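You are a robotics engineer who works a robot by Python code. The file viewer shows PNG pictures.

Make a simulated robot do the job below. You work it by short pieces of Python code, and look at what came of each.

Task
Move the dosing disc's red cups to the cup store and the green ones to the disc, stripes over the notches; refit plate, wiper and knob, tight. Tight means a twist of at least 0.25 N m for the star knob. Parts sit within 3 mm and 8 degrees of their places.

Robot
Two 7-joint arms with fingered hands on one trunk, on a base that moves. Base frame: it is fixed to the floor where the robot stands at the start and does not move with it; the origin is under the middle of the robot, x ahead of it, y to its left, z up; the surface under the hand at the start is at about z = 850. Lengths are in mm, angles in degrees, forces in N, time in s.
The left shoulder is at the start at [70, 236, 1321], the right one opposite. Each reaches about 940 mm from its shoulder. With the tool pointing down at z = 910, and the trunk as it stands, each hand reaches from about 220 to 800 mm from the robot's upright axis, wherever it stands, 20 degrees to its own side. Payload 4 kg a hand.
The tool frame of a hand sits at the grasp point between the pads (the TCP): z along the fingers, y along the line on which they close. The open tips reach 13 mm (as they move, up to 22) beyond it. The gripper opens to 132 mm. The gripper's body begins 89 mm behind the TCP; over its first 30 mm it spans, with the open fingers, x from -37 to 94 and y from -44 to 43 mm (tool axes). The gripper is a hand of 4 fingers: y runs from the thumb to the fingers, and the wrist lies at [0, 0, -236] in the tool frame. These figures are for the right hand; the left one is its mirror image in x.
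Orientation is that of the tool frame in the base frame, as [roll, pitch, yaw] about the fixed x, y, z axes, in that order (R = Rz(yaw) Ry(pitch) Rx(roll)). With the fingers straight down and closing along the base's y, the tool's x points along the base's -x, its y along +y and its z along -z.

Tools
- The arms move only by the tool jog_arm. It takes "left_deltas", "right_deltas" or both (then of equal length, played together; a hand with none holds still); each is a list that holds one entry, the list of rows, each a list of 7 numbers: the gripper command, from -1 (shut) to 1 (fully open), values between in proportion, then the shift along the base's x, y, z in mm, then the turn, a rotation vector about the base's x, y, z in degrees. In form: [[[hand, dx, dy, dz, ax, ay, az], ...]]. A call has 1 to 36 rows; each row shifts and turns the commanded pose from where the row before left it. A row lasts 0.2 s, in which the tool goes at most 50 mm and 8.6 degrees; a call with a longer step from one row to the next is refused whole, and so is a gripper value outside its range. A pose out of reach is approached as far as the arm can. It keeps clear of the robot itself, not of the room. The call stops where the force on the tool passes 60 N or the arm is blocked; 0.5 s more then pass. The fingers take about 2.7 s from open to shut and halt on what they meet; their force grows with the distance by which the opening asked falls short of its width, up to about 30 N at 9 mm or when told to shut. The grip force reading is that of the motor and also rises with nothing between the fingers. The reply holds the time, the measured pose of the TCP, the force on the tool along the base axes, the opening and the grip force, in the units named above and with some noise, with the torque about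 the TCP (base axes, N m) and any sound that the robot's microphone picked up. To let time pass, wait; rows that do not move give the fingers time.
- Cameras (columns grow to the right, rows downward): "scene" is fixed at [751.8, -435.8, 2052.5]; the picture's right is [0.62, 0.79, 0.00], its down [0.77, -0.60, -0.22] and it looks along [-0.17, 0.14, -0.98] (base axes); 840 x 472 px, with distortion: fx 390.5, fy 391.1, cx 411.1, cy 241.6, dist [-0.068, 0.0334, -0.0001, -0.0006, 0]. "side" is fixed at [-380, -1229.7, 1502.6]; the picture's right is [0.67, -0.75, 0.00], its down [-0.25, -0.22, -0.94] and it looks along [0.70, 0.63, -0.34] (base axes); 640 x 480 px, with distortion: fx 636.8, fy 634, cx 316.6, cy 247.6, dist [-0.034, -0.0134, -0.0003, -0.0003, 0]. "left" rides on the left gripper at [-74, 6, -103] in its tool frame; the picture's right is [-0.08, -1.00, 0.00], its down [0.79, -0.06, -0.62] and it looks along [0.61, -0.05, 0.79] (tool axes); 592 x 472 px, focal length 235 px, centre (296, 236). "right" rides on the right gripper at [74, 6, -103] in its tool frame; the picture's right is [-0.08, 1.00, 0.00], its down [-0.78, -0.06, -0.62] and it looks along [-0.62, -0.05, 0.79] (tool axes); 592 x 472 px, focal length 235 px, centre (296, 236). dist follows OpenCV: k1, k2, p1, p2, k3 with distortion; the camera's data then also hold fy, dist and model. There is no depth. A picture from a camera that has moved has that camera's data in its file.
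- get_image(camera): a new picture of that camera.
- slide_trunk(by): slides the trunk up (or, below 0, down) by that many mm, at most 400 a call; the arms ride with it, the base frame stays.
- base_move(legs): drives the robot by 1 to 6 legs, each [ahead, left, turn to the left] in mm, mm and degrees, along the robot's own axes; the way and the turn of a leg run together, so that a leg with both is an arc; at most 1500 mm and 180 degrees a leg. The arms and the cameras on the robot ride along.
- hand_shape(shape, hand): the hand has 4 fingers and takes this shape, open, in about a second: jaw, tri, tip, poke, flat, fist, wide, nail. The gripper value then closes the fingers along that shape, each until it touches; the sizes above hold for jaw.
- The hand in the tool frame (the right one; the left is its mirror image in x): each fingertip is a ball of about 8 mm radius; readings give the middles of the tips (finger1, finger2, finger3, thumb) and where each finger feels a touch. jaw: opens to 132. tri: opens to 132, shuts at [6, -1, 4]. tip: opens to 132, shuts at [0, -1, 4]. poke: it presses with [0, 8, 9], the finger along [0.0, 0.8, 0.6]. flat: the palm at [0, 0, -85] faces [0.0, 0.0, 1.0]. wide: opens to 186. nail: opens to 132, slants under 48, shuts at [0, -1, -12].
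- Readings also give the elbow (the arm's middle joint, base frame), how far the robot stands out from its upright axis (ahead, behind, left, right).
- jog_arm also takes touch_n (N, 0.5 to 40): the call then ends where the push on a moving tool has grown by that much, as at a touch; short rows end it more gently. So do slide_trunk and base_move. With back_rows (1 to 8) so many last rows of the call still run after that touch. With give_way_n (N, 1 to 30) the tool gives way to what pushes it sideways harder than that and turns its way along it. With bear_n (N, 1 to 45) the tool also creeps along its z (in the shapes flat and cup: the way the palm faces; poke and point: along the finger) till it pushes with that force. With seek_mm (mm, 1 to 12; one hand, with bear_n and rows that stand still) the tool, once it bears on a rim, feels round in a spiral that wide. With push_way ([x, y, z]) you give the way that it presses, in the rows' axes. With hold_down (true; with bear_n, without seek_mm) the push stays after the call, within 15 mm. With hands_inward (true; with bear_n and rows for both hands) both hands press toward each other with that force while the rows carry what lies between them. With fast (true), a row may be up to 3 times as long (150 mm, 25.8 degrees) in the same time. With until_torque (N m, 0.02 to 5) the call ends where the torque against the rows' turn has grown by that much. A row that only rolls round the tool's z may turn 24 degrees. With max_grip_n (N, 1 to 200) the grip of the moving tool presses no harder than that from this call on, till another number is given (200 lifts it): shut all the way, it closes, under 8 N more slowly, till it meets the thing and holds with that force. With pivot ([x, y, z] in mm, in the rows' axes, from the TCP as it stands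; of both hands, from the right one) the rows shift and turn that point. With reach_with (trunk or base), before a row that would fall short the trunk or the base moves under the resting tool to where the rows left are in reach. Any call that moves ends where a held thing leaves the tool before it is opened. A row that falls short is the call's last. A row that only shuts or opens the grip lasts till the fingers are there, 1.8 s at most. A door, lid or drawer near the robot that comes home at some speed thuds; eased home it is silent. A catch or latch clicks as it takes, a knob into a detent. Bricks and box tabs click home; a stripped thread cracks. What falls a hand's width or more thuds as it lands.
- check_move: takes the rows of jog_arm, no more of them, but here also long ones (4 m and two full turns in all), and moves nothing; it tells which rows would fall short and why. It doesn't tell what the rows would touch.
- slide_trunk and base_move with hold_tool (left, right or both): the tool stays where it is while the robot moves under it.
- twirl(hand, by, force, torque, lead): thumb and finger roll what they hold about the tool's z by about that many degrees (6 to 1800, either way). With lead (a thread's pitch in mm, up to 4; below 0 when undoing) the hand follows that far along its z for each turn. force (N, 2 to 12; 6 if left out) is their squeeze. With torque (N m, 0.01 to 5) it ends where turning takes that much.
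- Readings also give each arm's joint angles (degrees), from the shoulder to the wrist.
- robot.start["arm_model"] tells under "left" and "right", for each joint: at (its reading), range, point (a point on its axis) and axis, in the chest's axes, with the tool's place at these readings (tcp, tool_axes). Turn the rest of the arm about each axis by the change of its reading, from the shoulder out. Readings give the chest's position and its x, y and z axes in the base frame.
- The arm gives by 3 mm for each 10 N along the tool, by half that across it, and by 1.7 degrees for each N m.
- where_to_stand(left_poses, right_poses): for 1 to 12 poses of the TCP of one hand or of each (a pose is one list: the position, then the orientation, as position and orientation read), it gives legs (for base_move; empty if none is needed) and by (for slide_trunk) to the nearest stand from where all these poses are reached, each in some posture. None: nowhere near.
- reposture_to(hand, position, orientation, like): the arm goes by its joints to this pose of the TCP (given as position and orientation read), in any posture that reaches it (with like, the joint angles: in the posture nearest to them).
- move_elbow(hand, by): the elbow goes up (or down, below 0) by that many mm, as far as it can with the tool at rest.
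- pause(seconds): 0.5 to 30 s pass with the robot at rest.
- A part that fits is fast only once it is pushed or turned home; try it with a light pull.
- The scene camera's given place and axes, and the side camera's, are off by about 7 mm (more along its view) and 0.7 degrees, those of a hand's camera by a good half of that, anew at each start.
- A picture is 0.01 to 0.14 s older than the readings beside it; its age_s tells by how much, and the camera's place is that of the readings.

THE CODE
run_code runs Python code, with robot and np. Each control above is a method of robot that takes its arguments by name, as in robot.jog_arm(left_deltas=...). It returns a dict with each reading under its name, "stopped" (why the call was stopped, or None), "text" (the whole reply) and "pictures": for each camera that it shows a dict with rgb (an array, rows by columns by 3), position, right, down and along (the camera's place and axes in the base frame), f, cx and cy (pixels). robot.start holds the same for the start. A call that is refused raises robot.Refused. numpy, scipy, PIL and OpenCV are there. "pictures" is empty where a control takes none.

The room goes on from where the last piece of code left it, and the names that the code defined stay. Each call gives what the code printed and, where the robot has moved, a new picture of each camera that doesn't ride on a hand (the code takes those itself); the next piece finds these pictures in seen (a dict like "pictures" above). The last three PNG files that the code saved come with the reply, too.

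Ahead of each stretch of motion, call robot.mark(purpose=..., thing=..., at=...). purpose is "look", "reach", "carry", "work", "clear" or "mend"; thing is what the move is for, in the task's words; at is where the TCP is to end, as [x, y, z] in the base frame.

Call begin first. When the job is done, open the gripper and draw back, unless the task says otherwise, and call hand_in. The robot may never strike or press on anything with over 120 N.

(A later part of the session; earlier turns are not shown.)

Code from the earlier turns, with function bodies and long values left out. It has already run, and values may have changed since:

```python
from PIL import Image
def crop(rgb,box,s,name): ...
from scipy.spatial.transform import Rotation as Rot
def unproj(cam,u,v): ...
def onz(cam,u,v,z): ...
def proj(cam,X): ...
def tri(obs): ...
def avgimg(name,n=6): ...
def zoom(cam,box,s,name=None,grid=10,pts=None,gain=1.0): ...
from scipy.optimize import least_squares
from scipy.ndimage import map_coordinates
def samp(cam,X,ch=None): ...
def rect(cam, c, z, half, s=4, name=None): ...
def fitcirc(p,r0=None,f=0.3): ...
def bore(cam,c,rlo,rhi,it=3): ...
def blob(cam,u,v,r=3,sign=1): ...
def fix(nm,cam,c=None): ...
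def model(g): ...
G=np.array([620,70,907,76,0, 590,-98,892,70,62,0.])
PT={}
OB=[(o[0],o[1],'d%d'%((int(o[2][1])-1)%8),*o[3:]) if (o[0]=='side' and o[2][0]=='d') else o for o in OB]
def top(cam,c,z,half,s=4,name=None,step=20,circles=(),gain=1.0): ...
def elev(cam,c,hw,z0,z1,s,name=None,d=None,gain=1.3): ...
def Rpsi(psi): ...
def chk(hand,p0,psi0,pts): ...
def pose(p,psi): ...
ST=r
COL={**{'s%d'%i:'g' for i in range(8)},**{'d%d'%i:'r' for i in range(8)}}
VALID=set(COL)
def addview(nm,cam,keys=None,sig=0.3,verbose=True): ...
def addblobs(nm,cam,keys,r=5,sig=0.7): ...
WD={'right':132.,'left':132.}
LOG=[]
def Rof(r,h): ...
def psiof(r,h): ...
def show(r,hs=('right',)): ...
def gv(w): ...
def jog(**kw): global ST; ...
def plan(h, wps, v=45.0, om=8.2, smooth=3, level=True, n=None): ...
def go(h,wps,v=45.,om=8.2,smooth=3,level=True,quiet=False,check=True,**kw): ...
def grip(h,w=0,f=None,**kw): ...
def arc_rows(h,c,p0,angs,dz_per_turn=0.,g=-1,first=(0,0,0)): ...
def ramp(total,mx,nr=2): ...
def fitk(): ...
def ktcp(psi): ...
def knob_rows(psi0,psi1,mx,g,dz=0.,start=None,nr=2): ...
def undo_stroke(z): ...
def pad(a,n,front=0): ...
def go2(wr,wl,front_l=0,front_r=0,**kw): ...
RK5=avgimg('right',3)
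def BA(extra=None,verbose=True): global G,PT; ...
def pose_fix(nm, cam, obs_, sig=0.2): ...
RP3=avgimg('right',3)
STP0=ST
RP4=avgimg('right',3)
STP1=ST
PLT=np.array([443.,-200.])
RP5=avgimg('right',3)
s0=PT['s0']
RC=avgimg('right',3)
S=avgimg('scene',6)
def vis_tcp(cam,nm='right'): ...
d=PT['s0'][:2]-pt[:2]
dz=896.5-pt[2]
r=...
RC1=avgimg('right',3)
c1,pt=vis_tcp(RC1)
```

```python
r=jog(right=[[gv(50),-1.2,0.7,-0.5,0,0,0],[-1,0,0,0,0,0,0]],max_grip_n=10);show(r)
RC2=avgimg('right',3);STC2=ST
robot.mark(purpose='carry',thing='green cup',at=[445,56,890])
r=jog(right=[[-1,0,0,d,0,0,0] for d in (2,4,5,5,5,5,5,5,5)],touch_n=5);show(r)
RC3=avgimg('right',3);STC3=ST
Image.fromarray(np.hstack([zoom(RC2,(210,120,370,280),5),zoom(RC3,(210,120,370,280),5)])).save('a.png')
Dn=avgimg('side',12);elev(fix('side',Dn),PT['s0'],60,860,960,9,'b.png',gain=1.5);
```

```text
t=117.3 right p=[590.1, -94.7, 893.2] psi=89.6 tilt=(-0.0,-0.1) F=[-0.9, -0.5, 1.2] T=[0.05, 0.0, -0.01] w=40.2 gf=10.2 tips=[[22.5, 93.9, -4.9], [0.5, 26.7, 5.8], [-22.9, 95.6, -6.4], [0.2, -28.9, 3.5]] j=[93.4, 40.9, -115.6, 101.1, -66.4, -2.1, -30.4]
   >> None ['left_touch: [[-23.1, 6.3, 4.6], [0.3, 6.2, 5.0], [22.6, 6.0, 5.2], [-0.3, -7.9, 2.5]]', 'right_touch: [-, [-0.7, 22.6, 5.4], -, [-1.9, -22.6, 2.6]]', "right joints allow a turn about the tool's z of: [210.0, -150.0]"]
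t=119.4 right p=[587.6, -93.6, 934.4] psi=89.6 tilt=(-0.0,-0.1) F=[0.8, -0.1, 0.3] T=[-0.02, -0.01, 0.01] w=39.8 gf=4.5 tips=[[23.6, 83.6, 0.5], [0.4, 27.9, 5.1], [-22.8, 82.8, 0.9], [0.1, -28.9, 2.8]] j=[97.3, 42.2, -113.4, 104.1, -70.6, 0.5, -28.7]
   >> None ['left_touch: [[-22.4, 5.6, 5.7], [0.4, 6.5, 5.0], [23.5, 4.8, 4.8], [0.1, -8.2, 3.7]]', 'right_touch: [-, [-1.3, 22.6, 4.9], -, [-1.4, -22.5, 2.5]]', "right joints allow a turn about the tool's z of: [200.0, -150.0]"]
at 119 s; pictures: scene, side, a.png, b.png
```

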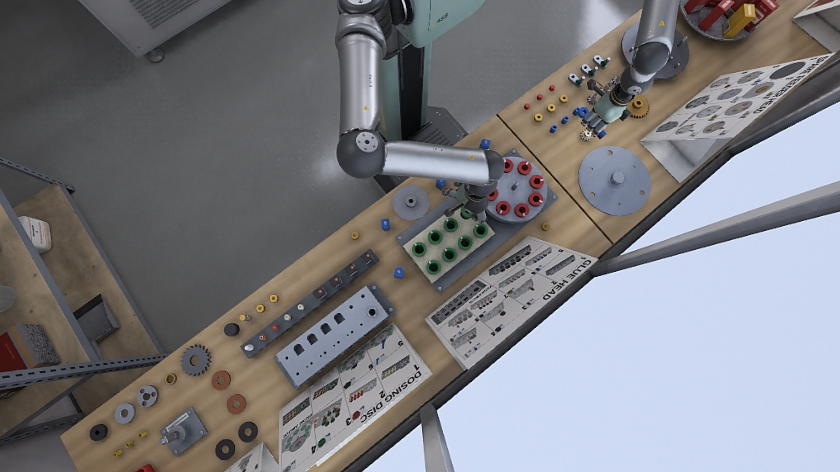

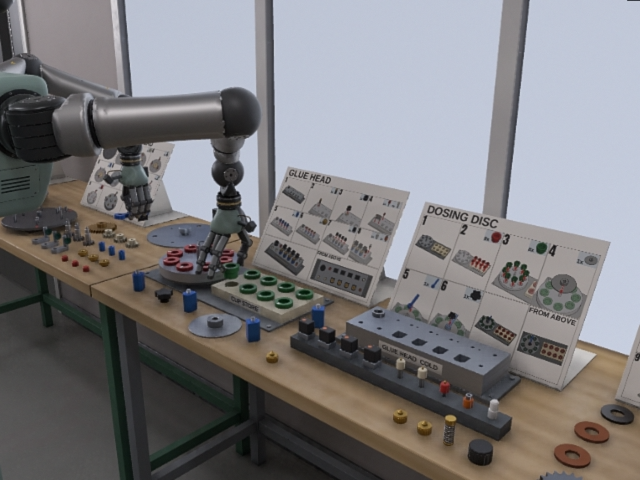

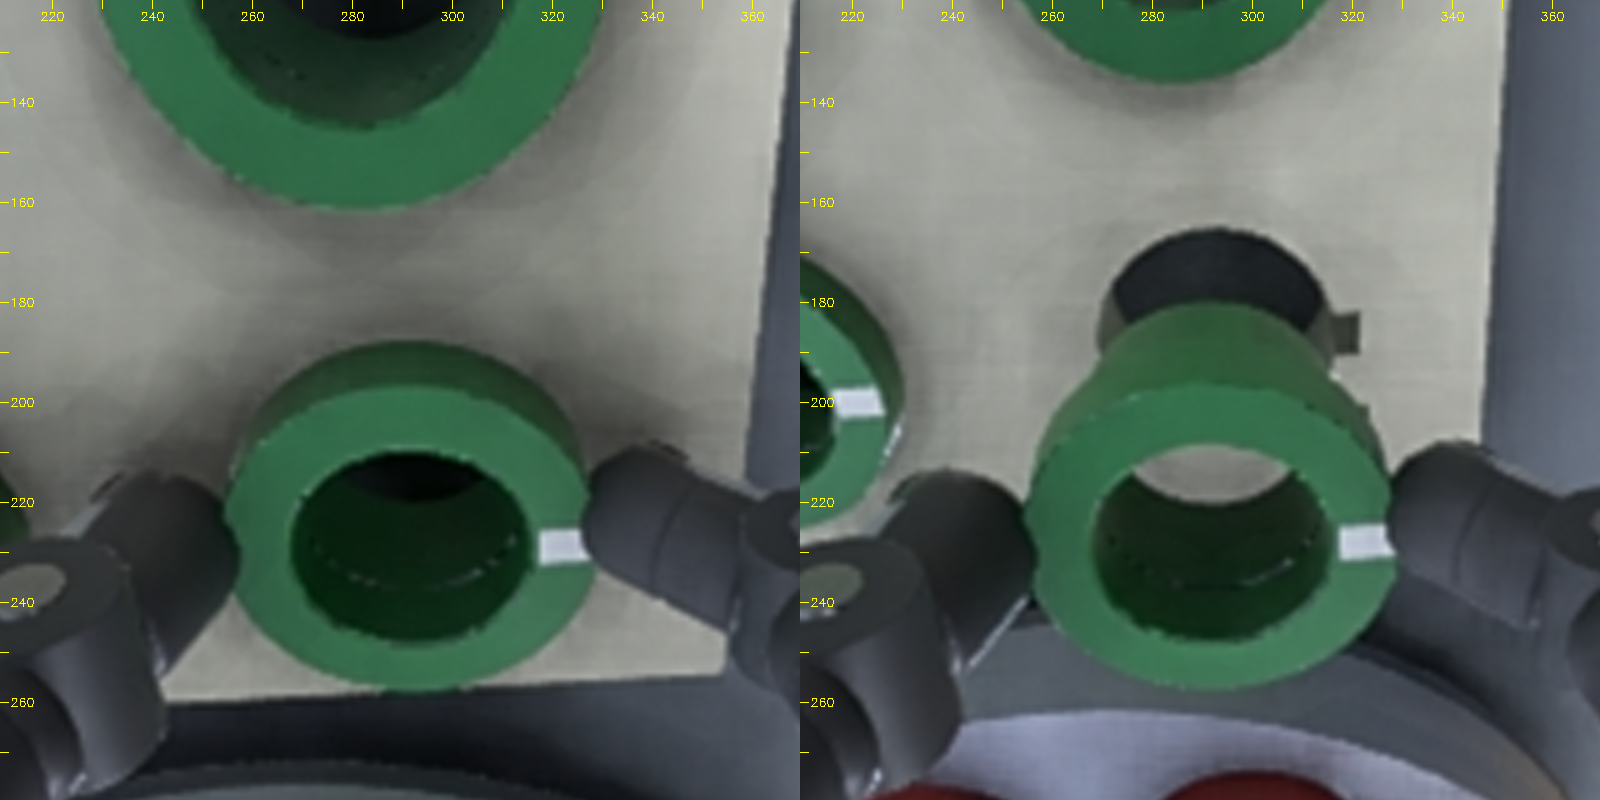

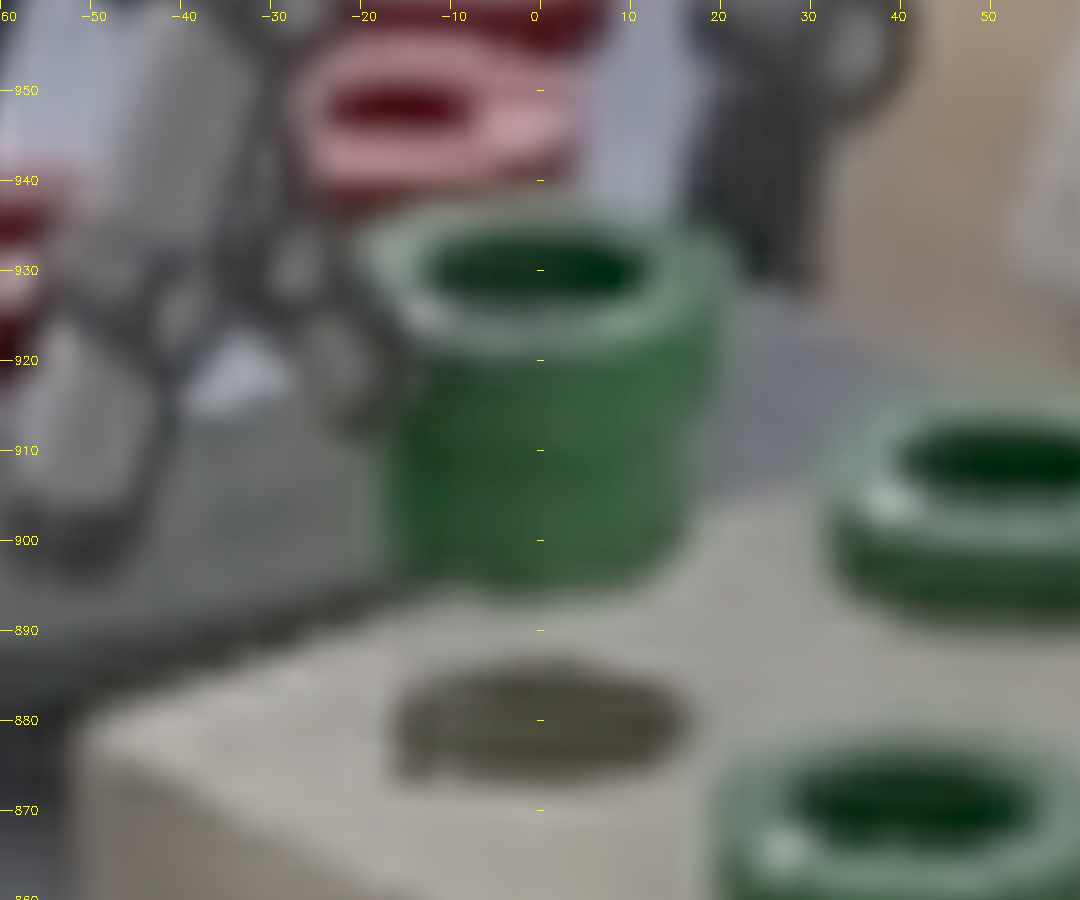

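```python
from scipy.ndimage import gaussian_filter1d as g1
def feat(cam,kind):
    c=cam.setdefault('_f',{})
    if kind not in c:
        I=cam['rgb'].astype(float)
        c[kind]={'v':I.max(-1),'l':I.mean(-1),'m':I.min(-1),'g':I[...,1]-I[...,0],'r':I[...,0]-I[...,1]}[kind]
    return c[kind]
def edges(cam,F,X,Xo,sign,rng,thr):
    # X points on the curve, Xo points just outside it; sign of the feature's change going outward
    uv=proj(cam,X);t=proj(cam,Xo[1])-uv;t/=np.linalg.norm(t,axis=1)[:,None];n=np.c_[t[:,1],-t[:,0]]
    n*=np.sign(((proj(cam,Xo[0])-uv)*n).sum(1))[:,None]
    s=np.arange(-rng-1.5,rng+1.51,0.1);Q=uv[:,None,:]+s[None,:,None]*n[:,None,:]
    V=map_coordinates(F,[Q[...,1],Q[...,0]],order=1,mode='constant',cval=np.nan)
    g=sign*g1(V,5,axis=1,order=1,mode='nearest')*10
    out=np.full(len(X),np.nan)
    for k in range(len(X)):
        if np.isnan(g[k]).any(): continue
        j=15+np.argmax(g[k,15:-15])
        if g[k,j]<thr or j<=15 or j>=len(s)-16: continue
        w=np.clip(g[k,j-15:j+16]-0.5*g[k,j],0,None);out[k]=(s[j-15:j+16]*w).sum()/w.sum()
    return uv+out[:,None]*n,n,~np.isnan(out)
def circ(r,z,th,c=(0,0)):
    th=np.radians(th);f=lambda r,t:np.c_[c[0]+r*np.cos(t),c[1]+r*np.sin(t),np.full(len(t),float(z))]
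    return f(r,th),(f(r+.3,th),f(r,th+.01))
def camtool(nm,cam,st):
    # the corrected camera in the 'hand' frame: origin TCP, axes = base axes at psi 0 (x away from the right camera, y to the fingers, z up)
    cf=fix(nm,cam);H=(Rof(st,nm)*Rpsi(0).inv()).as_matrix();o=dict(cf)
    o['position']=H.T@(cf['position']-np.array(st[nm+'_position']))
    for k in('right','down','along'): o[k]=H.T@cf[k]
    return o
for c_,s_ in((RC2,STC2),(RC3,STC3),(RP3,STP0),(RP4,STP1)): 
    t=camtool('right',c_,s_);print(t['position'].round(2),t['along'].round(4),t['right'].round(4))
TC={k:np.mean([camtool('right',c_,s_)[k] for c_,s_ in((RC2,STC2),(RC3,STC3),(RP3,STP0),(RP4,STP1))],0) for k in('position','right','down','along')}
def tcam(cam): 
    o=dict(cam);o.update(TC);return o
CUP=dict(R=22.,t=10.5,rb=17.,L=30.)
def cupcurves(col,geo):
    ri=geo.get('ri',14. if col=='g' else 10.4)
    far=np.arange(-72,73,4.);near=np.r_[np.arange(112,142,4.),np.arange(220,250,4.)]
    return [(geo['R'],0,far,col,-1,4),(ri,0,np.r_[np.arange(-240,61,5.)],'v',1,4),(geo['R'],-geo['t'],near,col,-1,4),(geo['rb'],-geo['L'],np.arange(135,226,3.),col,-1,4)]
def cupR(q): return Rot.from_euler('xy',q[3:5],degrees=True)
def fitcup(cam,col,q0=(0,0,-4,0,0),free=(),name=None,fixq=None,skip=(),geo=None,prior=(3,3,3,5,8)):
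    cam=tcam(cam);geo=dict(geo or CUP);geo.setdefault('ri',14. if col=='g' else 10.4)
    x=np.r_[q0,[geo[k] for k in free]].astype(float)
    def pts(x):
        g=dict(geo);g.update(zip(free,x[5:]));R_=cupR(x);T=lambda P:R_.apply(P)+x[:3];o=[]
        for i,(r,z,th,kind,sg,thr) in enumerate(cupcurves(col,g)):
            if i in skip: continue
            X,(a,b)=circ(r,z,th);o.append((T(X),(T(a),T(b)),kind,sg,thr))
        return o
    for rng in (5,3,1.5,1.2):
        E=[edges(cam,feat(cam,kind),X,Xo,sg,rng,thr) for X,Xo,kind,sg,thr in pts(x)]
        def res(x): return np.r_[np.concatenate([((proj(cam,c[0])-e[0])*e[1]).sum(1)[e[2]] for c,e in zip(pts(x),E)]),(x[:5]-q0)/np.array(prior)*0.5]
        s=least_squares(res,x,loss='cauchy',f_scale=0.3 if rng<3 else 1.0);x=s.x
    # stripe
    R_=cupR(x);th=np.radians(np.arange(0,360,0.5));rs=np.linspace(geo['ri']+2,19.5,5)
    P_=np.array([R_.apply(np.c_[r*np.cos(th),r*np.sin(th),0*th])+x[:3] for r in rs]);uv=proj(cam,P_.reshape(-1,3))
    m=map_coordinates(feat(cam,'m'),[uv[:,1],uv[:,0]],order=1).reshape(len(rs),-1).mean(0)
    j=np.argmax(g1(m,8,mode='wrap'));idx=(j+np.arange(-30,31));w=m[idx%720];w=np.clip((w-np.median(m))/(w.max()-np.median(m)),0.25,0.75)-0.25
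    ang=((idx*0.5*w).sum()/w.sum())%360
    if name:
        allp=np.concatenate([proj(cam,c[0]) for c in pts(x)]);zoom(cam,(225,150,355,275),7,name,pts=allp)
    return dict(q=x[:5],free=dict(zip(free,x[5:].round(2))),n=[int(e[2].sum()) for e in E],err=np.median(np.abs(s.fun)).round(2),stripe=ang,bottom=R_.apply([0,0,-geo['L']])+x[:3])
f2=fitcup(RC2,'g',free=('t','ri'),skip=(3,),prior=(3,3,3,.3,.3));print(f2)
f3=fitcup(RC3,'g',free=('t','ri','rb'),name='a.png');print(f3)
addview('right',RC3,keys={'s1','s2','s4','s5','d2','d3'});c3,pt=vis_tcp(RC3);print(pt)
top(c3,PT['s0'],879,30,15,'b.png',step=5,circles=[(*PT['s0'][:2],17.5),(*PT['s0'][:2],0.5)],gain=1.2);
```

```text
[-79.22   9.88 107.25] [ 0.6151 -0.0513 -0.7868] [ 0.0773  0.997  -0.0046]
[-79.6    7.67 105.05] [ 0.6156 -0.0492 -0.7866] [ 0.0761  0.9971 -0.0028]
[-79.95   8.65 104.09] [ 0.6129 -0.046  -0.7888] [0.0756 0.9971 0.0006]
[-78.17   8.34 104.32] [ 0.6116 -0.0462 -0.7898] [ 0.0752  0.9972 -0.    ]
{'q': array([ 2.6392218 , -0.42285077, -5.71694795, -0.08220894,  0.03278209]), 'free': {'t': np.float64(10.65), 'ri': np.float64(14.04)}, 'n': [37, 61, 11], 'err': np.float64(0.1), 'stripe': np.float64(88.96113199661518), 'bottom': array([  2.62205716,  -0.46589526, -35.71691216])}
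{'q': array([ 2.30928543, -0.31453405, -5.13171626, -0.39672183,  1.37234761]), 'free': {'t': np.float64(10.82), 'ri': np.float64(13.83), 'rb': np.float64(17.45)}, 'n': [37, 54, 15, 31], 'err': np.float64(0.13), 'stripe': np.float64(90.89606125508709), 'bottom': array([  1.59081183,  -0.52225546, -35.12239226])}
right [('d2', [0.3, 0.5], np.float64(10.3)), ('d3', [0.1, 0.2], np.float64(10.1)), ('s1', [0.1, 0.3], np.float64(14.0)), ('s4', [0.1, 0.5], np.float64(13.9)), ('s5', [0.2, 0.5], np.float64(14.0))]
[587.44579822 -93.97533246 934.42030676]
at 119 s; pictures: a.png, b.png
```

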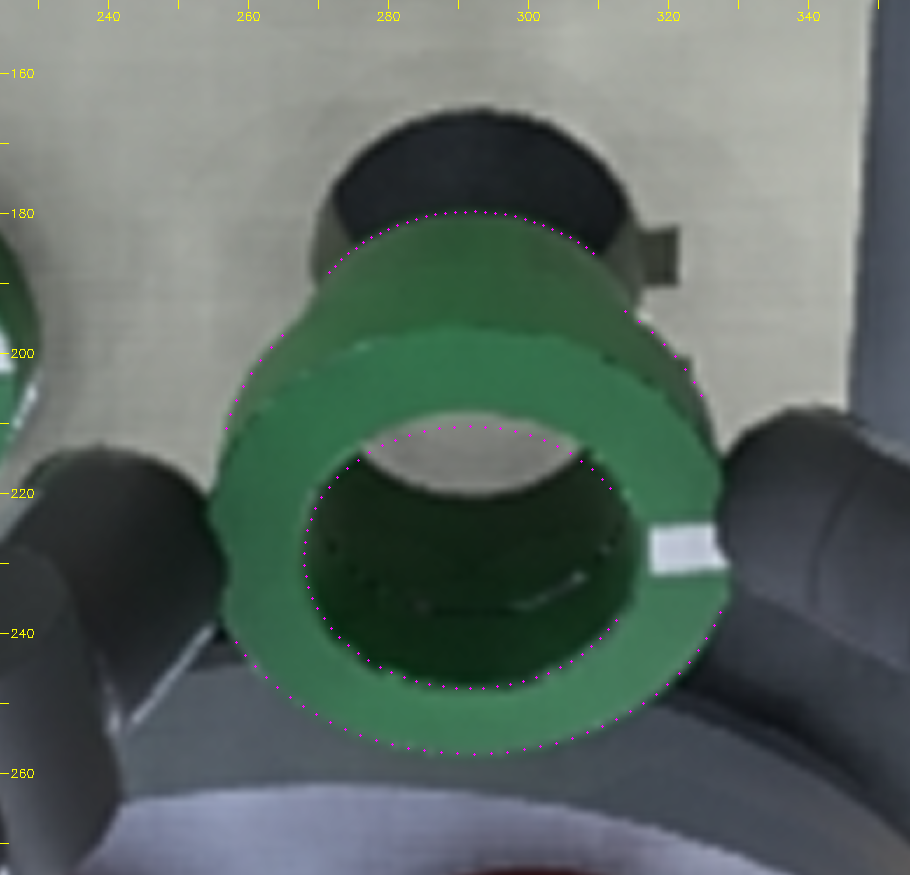

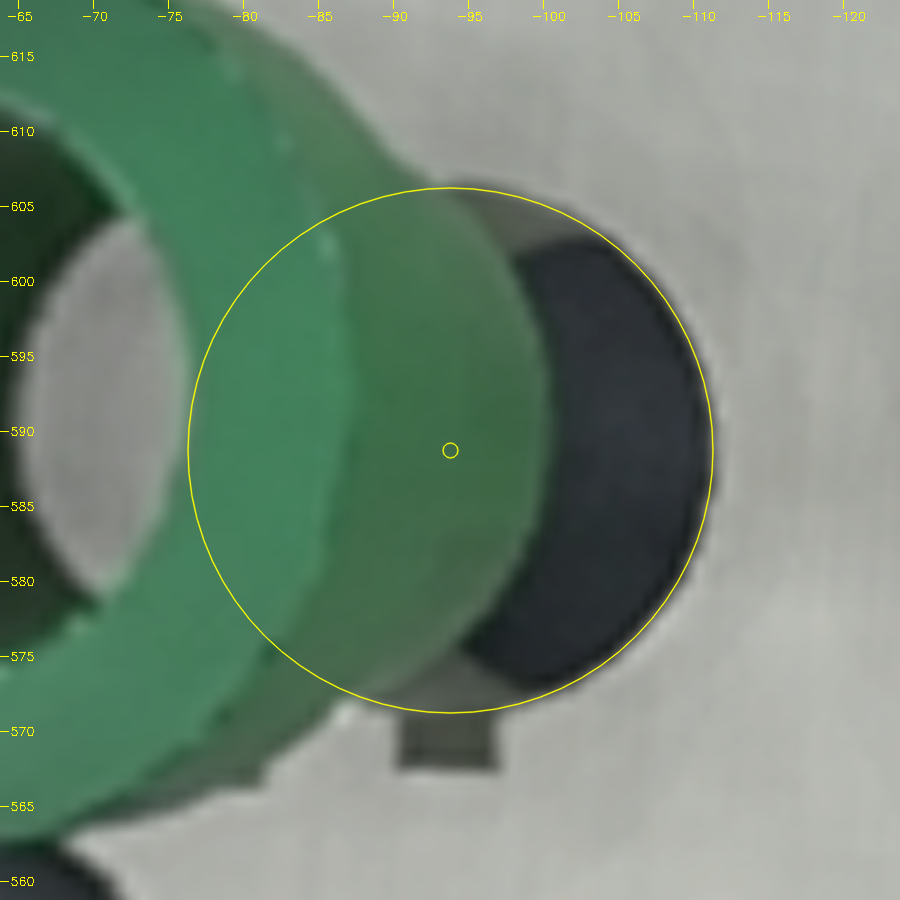

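```python
cams={k:v for k,v in globals().items() if isinstance(v,dict) and 'rgb' in v and k[0]=='R' and not k.startswith('Rf')}
rowsT=[]
for k,c in cams.items():
    best=None
    for s in LOG+[robot.start]:
        H=(Rof(s,'right')*Rpsi(0).inv()).as_matrix();p=H.T@(c['position']-np.array(s['right_position']));a=H.T@c['along']
        e=np.linalg.norm(p-[-74,6,103])+100*np.linalg.norm(a-[0.615,-0.048,-0.787])
        if best is None or e<best[0]: best=(e,p,a,H.T@c['right'],H.T@c['down'],s['t'])
    if best[0]<5: rowsT.append(np.r_[best[1],best[2],best[3],best[4]]);print(k,best[5],best[1].round(1),end=' | ')
rowsT=np.array(rowsT);m=rowsT.mean(0);print('\n',m.round(4),rowsT.std(0).round(4))
```

```text
R0 0.0 [-74.9   3.3 104.5] | R2 5.8 [-74.6   3.9 103.6] | R3 7.9 [-73.2   5.  102.6] | R4 9.6 [-74.6   5.4 102.1] | R5 11.6 [-72.9   4.4 103.3] | R6 17.6 [-73.2   6.5 102.6] | R7 48.4 [-73.    5.5 102.9] | R8 61.1 [-73.7   5.9 102.8] | RK0 72.9 [-72.3   5.7 102.1] | RK1 74.2 [-72.9   8.2 102.9] | RK2 80.2 [-75.9   4.9 104.7] | RK3 81.6 [-73.2   5.7 103.5] | RK4 83.8 [-75.3   6.6 103.4] | RK5 83.8 [-75.3   6.6 103.4] | RP0 95.0 [-76.5   5.  102.5] | RP1 97.3 [-75.1   5.1 103.1] | RP2 98.2 [-75.8   6.7 102.2] | RP3 98.2 [-76.1   6.1 102.4] | RP4 102.4 [-74.5   4.9 101.8] | RP5 106.5 [-74.7   6.3 102.9] | RP6 108.5 [-74.6   6.8 104.4] | RC 113.5 [-76.4   4.9 105.1] | RC1 115.6 [-76.    6.  102.9] | RC2 115.6 [-75.5   6.4 104. ] | RC3 119.4 [-75.9   4.2 102.6] | 
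 [-74.6492   5.5952 103.1243   0.6152  -0.0477  -0.7869   0.0771   0.997   -0.0002   0.7846  -0.0606   0.6171] [1.2403 1.0623 0.8443 0.0014 0.0016 0.0011 0.0016 0.0001 0.0013 0.001  0.0013 0.0014]
at 119 s; pictures: none, as the robot has not moved
```

```python
NOM=dict(position=np.array([-74.2,5.8,103.0]),along=m[3:6],right=m[6:9],down=m[9:12])
def set_TC():
    global TC
    TC={k:v for k,v in fix('right',NOM).items()}
set_TC();print(TC)
def hand_from_cam(c):
    B=np.c_[c['right'],c['down'],c['along']];Bt=np.c_[TC['right'],TC['down'],TC['along']]
    H=B@Bt.T;return c['position']-H@TC['position'],H
def vis_tcp(cam,nm='right'):
    oo=[(PT[o[2]],o[3],o[4]) for o in OB if o[1] is cam]
    c1=pose_fix(nm,cam,oo)[0] if oo else fix(nm,cam)
    return c1,hand_from_cam(c1)[0]
for k in('RP3','RP4','RC2'): addview('right',globals()[k],keys=VALID-{'s0'},verbose=False)
for k in('R2','R3','RP0','RP1','RP2','RP3','RP4','RC','RC1','RC2','RC3'):
    c=globals()[k];c1,pt=vis_tcp(c);H=hand_from_cam(c1)[1]
    print(k,pt.round(2),'camreading',hand_from_cam(fix('right',c))[0].round(2),'psi',np.degrees(np.arctan2(H[1,0],H[0,0])).round(2),'tilt',np.degrees(H[:2,2]).round(2))
def cupcurves(col,geo):
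    ri=geo['ri']
    far=np.arange(-72,73,4.);near=np.r_[np.arange(112,140,4.),np.arange(224,250,4.)]
    th_b=np.r_[np.arange(-130,131,5.)] if col=='g' else np.arange(-180,180,6.)
    C=[(geo['R'],0,far,col,-1,4),(ri,0,th_b,'v',1,4),(geo['R'],-geo['t'],near,col,-1,4),(geo['rb'],-geo['L'],np.arange(135,226,3.),col,-1,4)]
    if col=='g': C+=[(ri,-geo['L'],np.arange(-30,31,3.),col,1,2),(ri,0,np.arange(150,211,3.),col,1,4)]
    return C
f2=fitcup(RC2,'g',free=('t','ri'),skip=(3,4,5),prior=(3,3,3,.3,.3));print(f2)
f3=fitcup(RC3,'g',free=('t','ri','rb','L'),name='a.png');print(f3)
def fithole(cam,c,r0=17.8,th=None,free_r=True):
    x=np.r_[c[:2],r0]
    for rng in(3,1.5):
        X,Xo=circ(x[2],c[2],th,x[:2]);E=edges(cam,feat(cam,'l'),X,Xo,1,rng,8)
        f=lambda x:np.r_[((proj(cam,circ(x[2],c[2],th,x[:2])[0])-E[0])*E[1]).sum(1)[E[2]],(x[2]-r0)*(0.01 if free_r else 100)]
        s=least_squares(f,x,loss='cauchy',f_scale=0.3);x=s.x
    return x,E[2].sum(),np.median(np.abs(s.fun))
c3,_=vis_tcp(RC3)
print(fithole(c3,np.r_[PT['s0'][:2],879.3],th=np.r_[np.arange(-165,-5,3.)]),PT['s0'])
```

```text
{'position': array([-77.88970839,   9.29414868, 105.50068475]), 'along': array([ 0.61372159, -0.04733115, -0.78810251]), 'right': array([ 0.07532174,  0.99715852, -0.00123091]), 'down': array([ 0.7859214 , -0.05860581,  0.61554278])}
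R2 [ 618.6    70.75 1024.87] camreading [ 617.44   70.94 1024.93] psi -44.81 tilt [ 0.18 -0.12]
R3 [619.14  72.88 963.5 ] camreading [619.28  72.69 962.76] psi -53.98 tilt [-0.11  0.17]
RP0 [619.69  70.98 950.47] camreading [620.14  71.11 950.18] psi 90.07 tilt [-0.07 -0.07]
RP1 [620.45  69.57 925.71] camreading [619.97  69.51 925.67] psi 90.05 tilt [-0.22  0.09]
RP2 [620.58  72.55 925.72] camreading [619.87  72.59 924.72] psi 90.1 tilt [-0.13  0.05]
RP3 [619.55  72.36 925.47] camreading [620.37  72.12 924.79] psi 90.11 tilt [-0.02  0.08]
RP4 [619.44  72.34 976.16] camreading [619.6   73.04 976.21] psi 90.08 tilt [0.   0.23]
RC [588.52 -93.88 911.49] camreading [589.3  -93.37 912.56] psi 89.66 tilt [0.04 0.03]
RC1 [590.48 -96.62 894.51] camreading [589.97 -96.35 894.  ] psi 89.62 tilt [-0.08  0.02]
RC2 [589.38 -96.34 894.14] camreading [590.02 -95.84 895.13] psi 89.61 tilt [-0.14  0.13]
RC3 [589.3  -95.46 934.18] camreading [589.46 -95.08 934.16] psi 89.54 tilt [-0.11 -0.01]
{'q': array([ 3.71891985,  0.40971856, -5.19529043, -0.19777695, -0.03210814]), 'free': {'t': np.float64(10.25), 'ri': np.float64(14.06)}, 'n': [37, 49, 9], 'err': np.float64(0.12), 'stripe': np.float64(88.57917140768605), 'bottom': array([  3.73573153,   0.306163  , -35.19510699])}
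{'q': array([ 2.81522416,  0.62541136, -4.6627791 , -0.83312666, -0.81474369]), 'free': {'t': np.float64(9.17), 'ri': np.float64(13.97), 'rb': np.float64(17.56), 'L': np.float64(29.99)}, 'n': [37, 50, 13, 30, 21, 21], 'err': np.float64(0.11), 'stripe': np.float64(88.30070935583252), 'bottom': array([  3.24176349,   0.18920263, -34.6565749 ])}
(array([588.73390468, -93.83710133,  17.71218027]), np.int64(54), np.float64(0.062030141501888805)) [588.72535738 -93.80167059 890.03990776]
at 119 s; pictures: a.png
```

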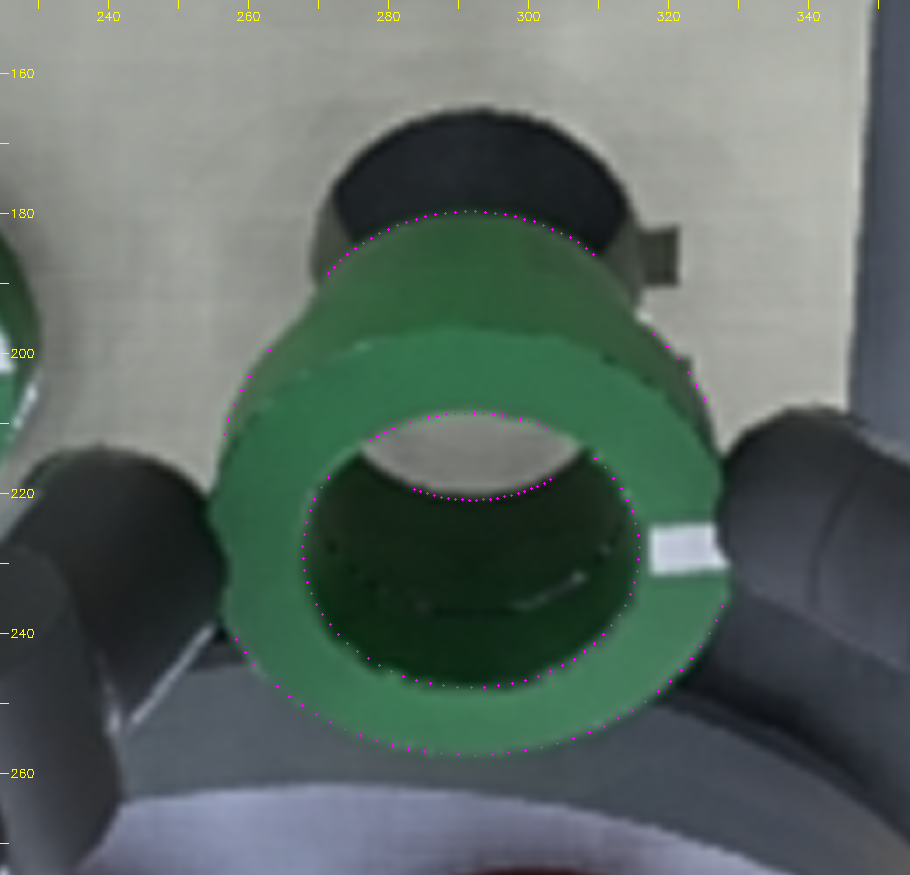

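```python
def to_hand(cam_fixed,X):
    p,H=hand_from_cam(cam_fixed);return H.T@(np.array(X)-p)
c1,_=vis_tcp(RC1);qk=to_hand(c1,PT['s0']);print('true seat in hand frame',qk)
print(fitcup(RC1,'g',q0=(*qk,0,0),free=('R','t','ri'),skip=(3,4,5),prior=(.3,.3,.01,.01,.01)))
c0,_=vis_tcp(RC);print(to_hand(c0,PT['s0']))
kn=onz(fix('right',RK5),285.3,209.5,876);print('knob',kn)
top(fix('scene',seen['scene']),(460,30),876,(90,130),5,'a.png',step=20,circles=[(kn[0],kn[1],22),(445,56,22)]);
```

```text
true seat in hand frame [ 2.80549161  1.78247289 -4.4666006 ]
{'q': array([ 2.76777049,  1.83789062, -4.46663387,  0.00003008, -0.0000101 ]), 'free': {'R': np.float64(21.72), 't': np.float64(9.92), 'ri': np.float64(13.96)}, 'n': [37, 50, 8], 'err': np.float64(0.13), 'stripe': np.float64(89.02447080132409), 'bottom': array([  2.76777578,   1.83790637, -34.46663387])}
[  0.09504516  -0.2228937  -21.45057946]
knob [448.43955885  -2.25116485 876.        ]
at 119 s; pictures: a.png
```

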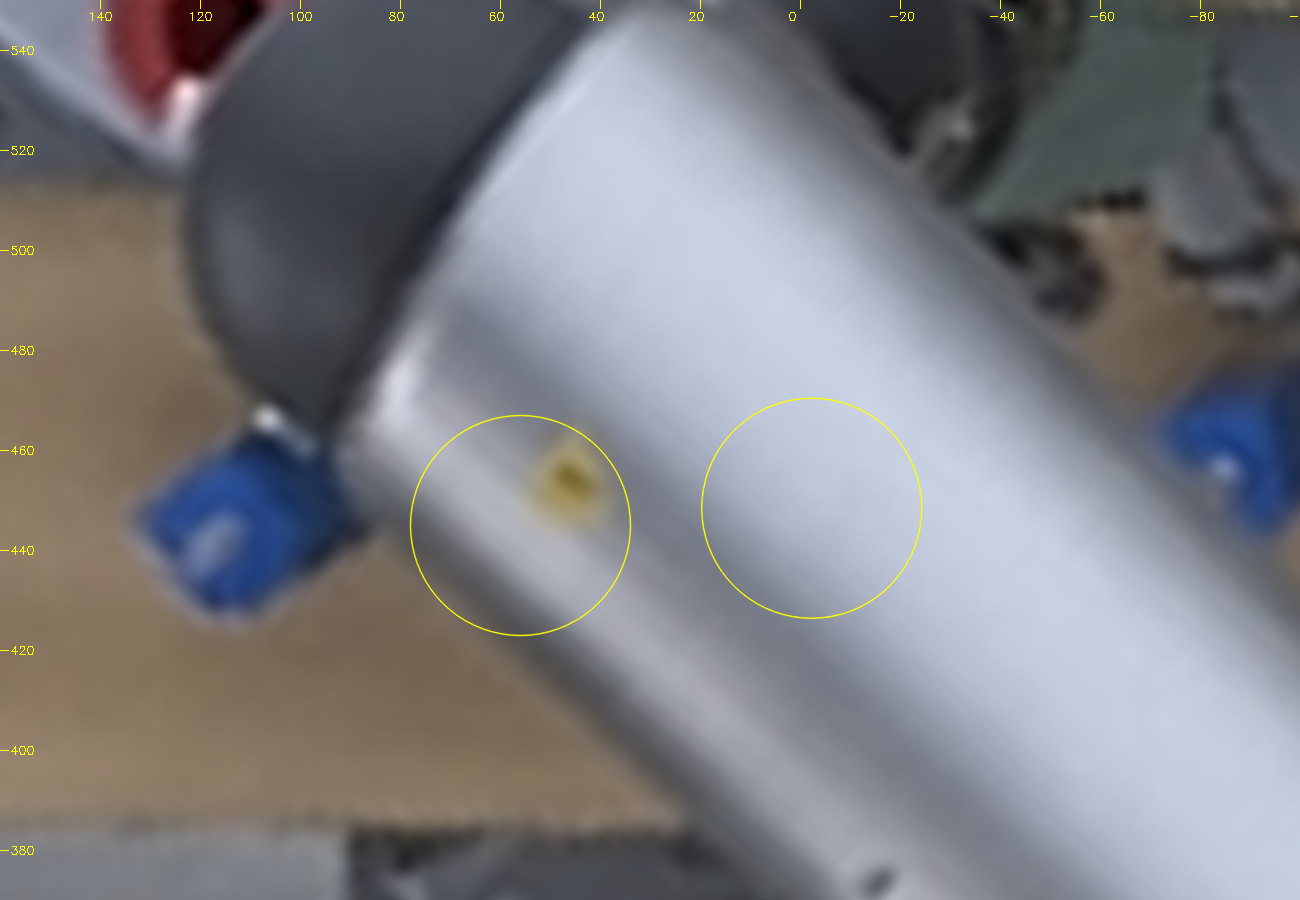

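```python
CUP.update(R=21.72,t=9.92)
f3=fitcup(RC3,'g',free=('rb','L'));print(f3)
def here(h='right',cam=None):
    # best estimate of the TCP: from the hand camera's pose
    cam=cam or robot.get_image(camera=h)['pictures'][h]
    return hand_from_cam(fix(h,cam))[0]
def plan(h,wps,v=45.,om=8.2,smooth=3,level=True,n=None,p0=None):
    if p0 is None: p0=here() if h=='right' else ST[h+'_position']
    p0=np.array(p0,float);R0_=Rof(ST,h);ps0=psiof(ST,h)
    K=[np.r_[p0,ps0,WD[h]]];T=[0.]
    for w in wps:
        k=np.r_[np.array(w[0],float),K[-1][3] if w[1] is None else w[1],K[-1][4] if w[2] is None else w[2]]
        vv=w[3] if len(w)>3 else v
        T.append(T[-1]+max(np.linalg.norm(k[:3]-K[-1][:3])/vv,abs(k[3]-K[-1][3])/om,abs(k[4]-K[-1][4])/11.,1e-3));K.append(k)
    K=np.array(K);T=np.array(T);N=int(np.ceil(T[-1]-1e-6))
    ts=np.linspace(0,T[-1],N+1);Q=np.c_[[np.interp(ts,T,K[:,j]) for j in range(5)]].T
    if smooth>1:
        ker=np.array([1,2,1.])/4 if smooth==3 else np.ones(smooth)/smooth
        Qp=np.r_[[Q[0]]*(smooth-1),Q,[Q[-1]]*(smooth-1)];Q=np.c_[[np.convolve(Qp[:,j],ker,'valid') for j in range(5)]].T
    tilt=(R0_*Rpsi(ps0).inv()).as_rotvec();M=len(Q)-1
    if not level or np.degrees(np.linalg.norm(tilt))<0.25: tilt=tilt*0
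    Rs=[Rot.from_rotvec(tilt*(1-min(1,i/max(1,min(M,4)))))*Rpsi(Q[i,3]) for i in range(M+1)]
    return np.array([[gv(Q[i+1,4]),*(Q[i+1,:3]-Q[i,:3]),*np.degrees((Rs[i+1]*Rs[i].inv()).as_rotvec())] for i in range(M)])
def go(h,wps,v=45.,om=8.2,smooth=3,level=True,quiet=False,check=True,p0=None,**kw):
    rows=plan(h,wps,v,om,smooth,level,p0=p0)
    if check and len(rows)>4 and len(rows)<=36:
        t=robot.check_move(**{h+'_deltas':[rows.tolist()]})['text']
        if 'every row' not in t: raise RuntimeError(t)
    for i in range(0,len(rows),36):
        r=jog(**{h:rows[i:i+36]},**kw)
        if r['stopped']: break
    if not quiet: show(r,(h,))
    return r
def show(r,hs=('right',)):
    for h in hs:
        z=Rof(r,h).apply([0,0,1]);tp=r[h+'_fingertips']
        print(f"t={r['t']} {h} p={r[h+'_position']} psi={psiof(r,h):.1f} tilt=({np.degrees(z[0]):.1f},{np.degrees(z[1]):.1f}) F={r[h+'_force']} T={r[h+'_wrist_torque']} w={r[h+'_width']} gf={r[h+'_grip_force']} touch={r.get(h+'_touch')}")
    ex=[l for l in r['text'].split('\n') if any(w in l for w in('sound','click','thud','crack','short','slid','left the','mean force: ')) and not l.startswith('left_mean')]
    if ex or r['stopped']: print('   >>',(r['stopped'] or '')[:110],ex)
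VALID.discard('s0')
WD['right']=0
SPT=np.array([445.,51.])
robot.mark(purpose='carry',thing='green cup',at=[*SPT,885])
r=go('right',[((570,-80,948),89.5,0,25),((455,45,942),89.5,0,40),((*SPT,920),89.5,0,25),((*SPT,891),89.5,0,15)])
RC4=avgimg('right',3);print(fitcup(RC4,'g',q0=f3['q'],free=('rb','L'),name='a.png'))
r=jog(right=[[-1,0,0,-1.5,0,0,0]]*8,touch_n=1.5);show(r)
RC5=avgimg('right',3);print(fitcup(RC5,'g',q0=f3['q'],free=('rb','L')),here())
```

```text
{'q': array([ 2.45846681,  0.62042517, -4.04641038, -0.7875944 , -0.85366466]), 'free': {'rb': np.float64(17.42), 'L': np.float64(30.18)}, 'n': [37, 50, 13, 31, 21, 21], 'err': np.float64(0.14), 'stripe': np.float64(88.65417215018401), 'bottom': array([  2.90538582,   0.20805469, -34.04024665])}
t=122.1 right p=[444.4, 54.3, 890.6] psi=89.6 tilt=(-0.0,-0.1) F=[-0.7, -0.2, -1.0] T=[-0.02, 0.02, 0.02] w=39.8 gf=4.8 touch=[None, [-1.8, 21.8, 5.1], None, [-1.7, -21.9, 3.3]]
{'q': array([ 2.51323545,  0.39128807, -3.71557682, -0.74898649,  0.15959639]), 'free': {'rb': np.float64(16.74), 'L': np.float64(30.35)}, 'n': [37, 50, 10, 31, 21, 21], 'err': np.float64(0.15), 'stripe': np.float64(88.78169090490724), 'bottom': array([  2.42967823,  -0.00086917, -33.71289721])}
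t=124.0 right p=[444.9, 53.0, 884.4] psi=89.6 tilt=(-0.0,-0.1) F=[-0.4, 0.4, 1.1] T=[0.03, 0.02, 0.0] w=39.5 gf=6.5 touch=[None, [-1.6, 21.1, 5.4], None, [-1.7, -21.9, 3.1]]
   >> stopped in row 7 (right hand): the force on the tool changed by as much as was asked; the commanded pose now l []
{'q': array([ 3.10637367,  0.30451713, -3.8302393 , -0.02944353,  0.04782242]), 'free': {'rb': np.float64(16.86), 'L': np.float64(30.61)}, 'n': [37, 49, 10, 31, 21, 21], 'err': np.float64(0.14), 'stripe': np.float64(89.4947828359622), 'bottom': array([  3.08133392,   0.28910054, -33.83022489])} [444.35928951  51.040699   883.56558821]
at 124 s; pictures: scene, side, a.png
```

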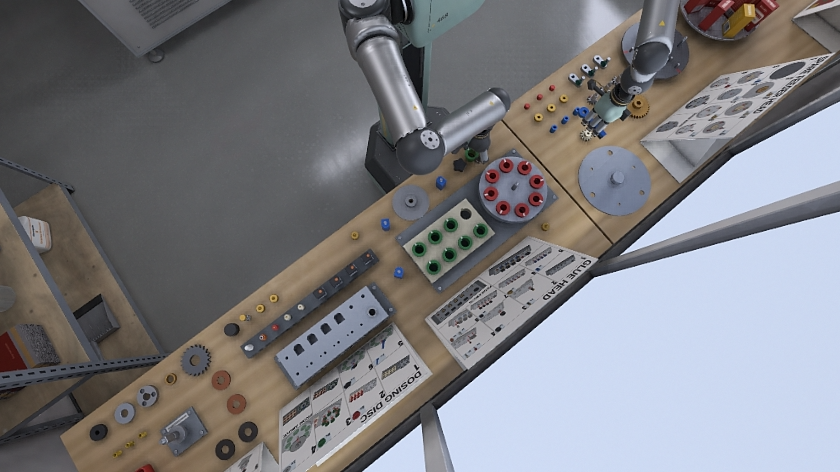

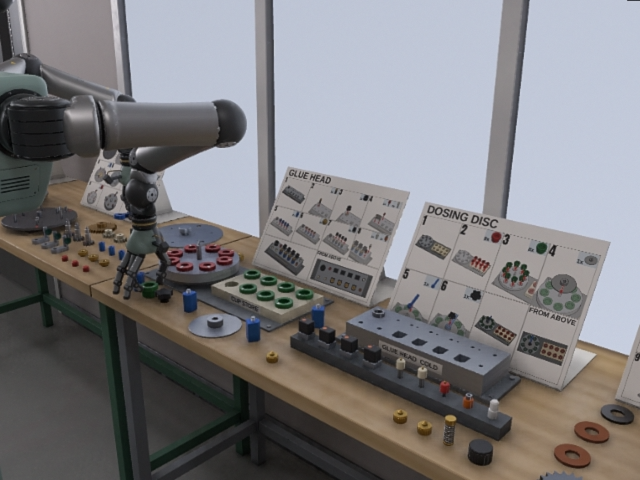

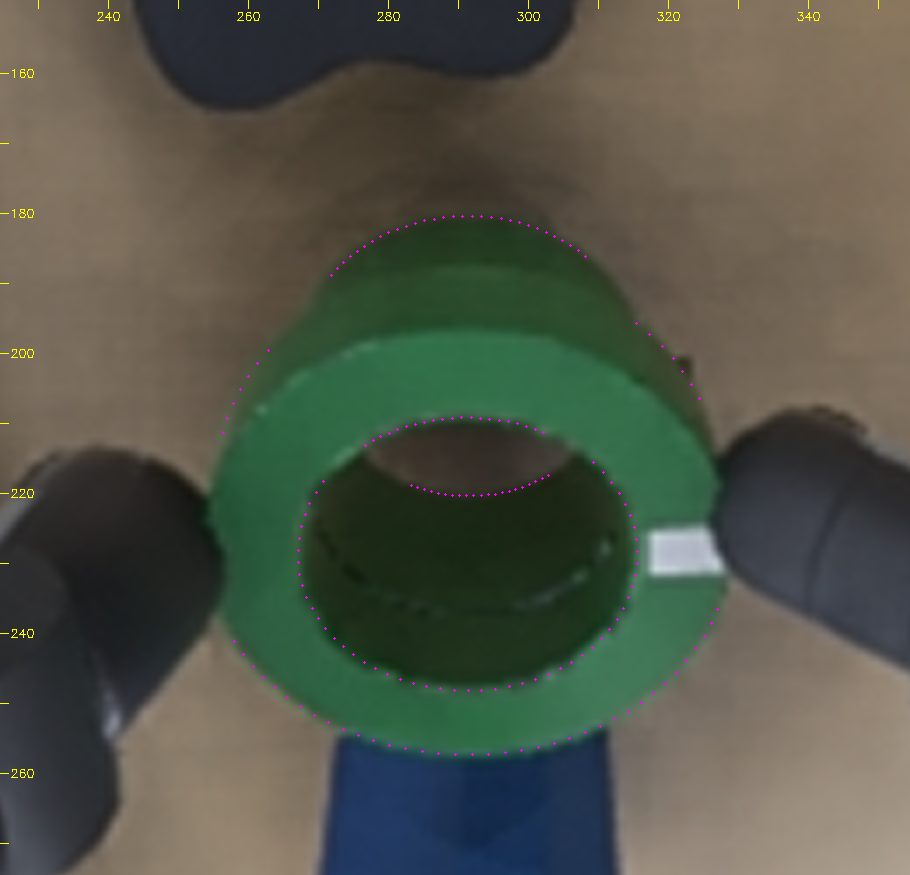

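```python
CUP.update(rb=17.0,L=30.)
A0=G[4]
ANG={'d%d'%i:(A0+157.5+45*i) for i in range(8)};ANG.update({'s%d'%i:180+A0 for i in range(8)})
WO=52.
robot.mark(purpose='clear',thing='green cup',at=[*SPT,925])
r=grip('right',54)
RC6=avgimg('right',3);f=fitcup(RC6,'g',q0=(3,0,-4,0,0));p,H=hand_from_cam(fix('right',RC6))
SPARE=p+H@f['q'][:3];SPARE_ANG=f['stripe']+psiof(ST,'right');print(SPARE,SPARE_ANG,f['q'])
def hover_pick(key,psi,via):
    X=PT[key]
    robot.mark(purpose='reach',thing=('green' if COL[key]=='g' else 'red')+' cup',at=[X[0],X[1],X[2]+4])
    return go('right',list(via)+[((X[0],X[1],X[2]+22),psi,WO,20)])
X=PT['d6'];psi=ANG['d6']-90
r=hover_pick('d6',psi,[((*SPT,925),85,WO,22),((500,90,975),60,WO),((X[0],X[1],975),psi,WO)])
RC=avgimg('right',3);addview('right',RC)
c1,pt=vis_tcp(RC);print(pt,PT['d6'])
zoom(RC,(0,0,592,472),2.3,'a.png',grid=20);
```

```text
t=125.7 right p=[444.6, 53.3, 884.6] psi=89.6 tilt=(-0.0,-0.1) F=[0.6, -0.4, -0.1] T=[0.02, 0.0, -0.01] w=52.8 gf=0.0 touch=None
   >>  ['right_mean force: [-0.07, -0.08, 0.12]']
[444.23751012  53.89122676 880.00789064] 179.62013938713528 [ 2.67977933 -0.10610465 -3.64023463  0.4158224   0.33761031]
t=134.1 right p=[612.3, 131.4, 976.8] psi=273.9 tilt=(-0.2,-0.3) F=[0.0, 0.1, -0.8] T=[0.0, 0.01, 0.04] w=52.8 gf=0.1 touch=None
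   >>  ['right hand out of reach, approached as far as the arm can: row 1 (row 1: joint 3, 7 at its end (1 is at the shoulder); short by 5.0 mm and 8.0 degrees)']
right [('d2', [-0.1, -0.6], np.float64(10.2)), ('d3', [0.2, -0.5], np.float64(10.1)), ('d6', [0.5, -0.4], np.float64(10.4)), ('d7', [0.3, -0.4], np.float64(10.3)), ('s1', [-0.4, -0.8], np.float64(13.6)), ('s2', [-0.5, -1.2], np.float64(13.5)), ('s3', [-0.6, -1.0], np.float64(13.2)), ('s4', [-0.2, -0.6], np.float64(13.5)), ('s5', [-0.2, -1.0], np.float64(13.5)), ('s6', [-0.5, -0.9], np.float64(13.6)), ('s7', [-0.5, -0.9], np.float64(13.0))]
[612.09910561 132.05848745 976.04824979] [649.62453131 142.93063298 906.11514   ]
at 134 s; pictures: scene, side, a.png
```

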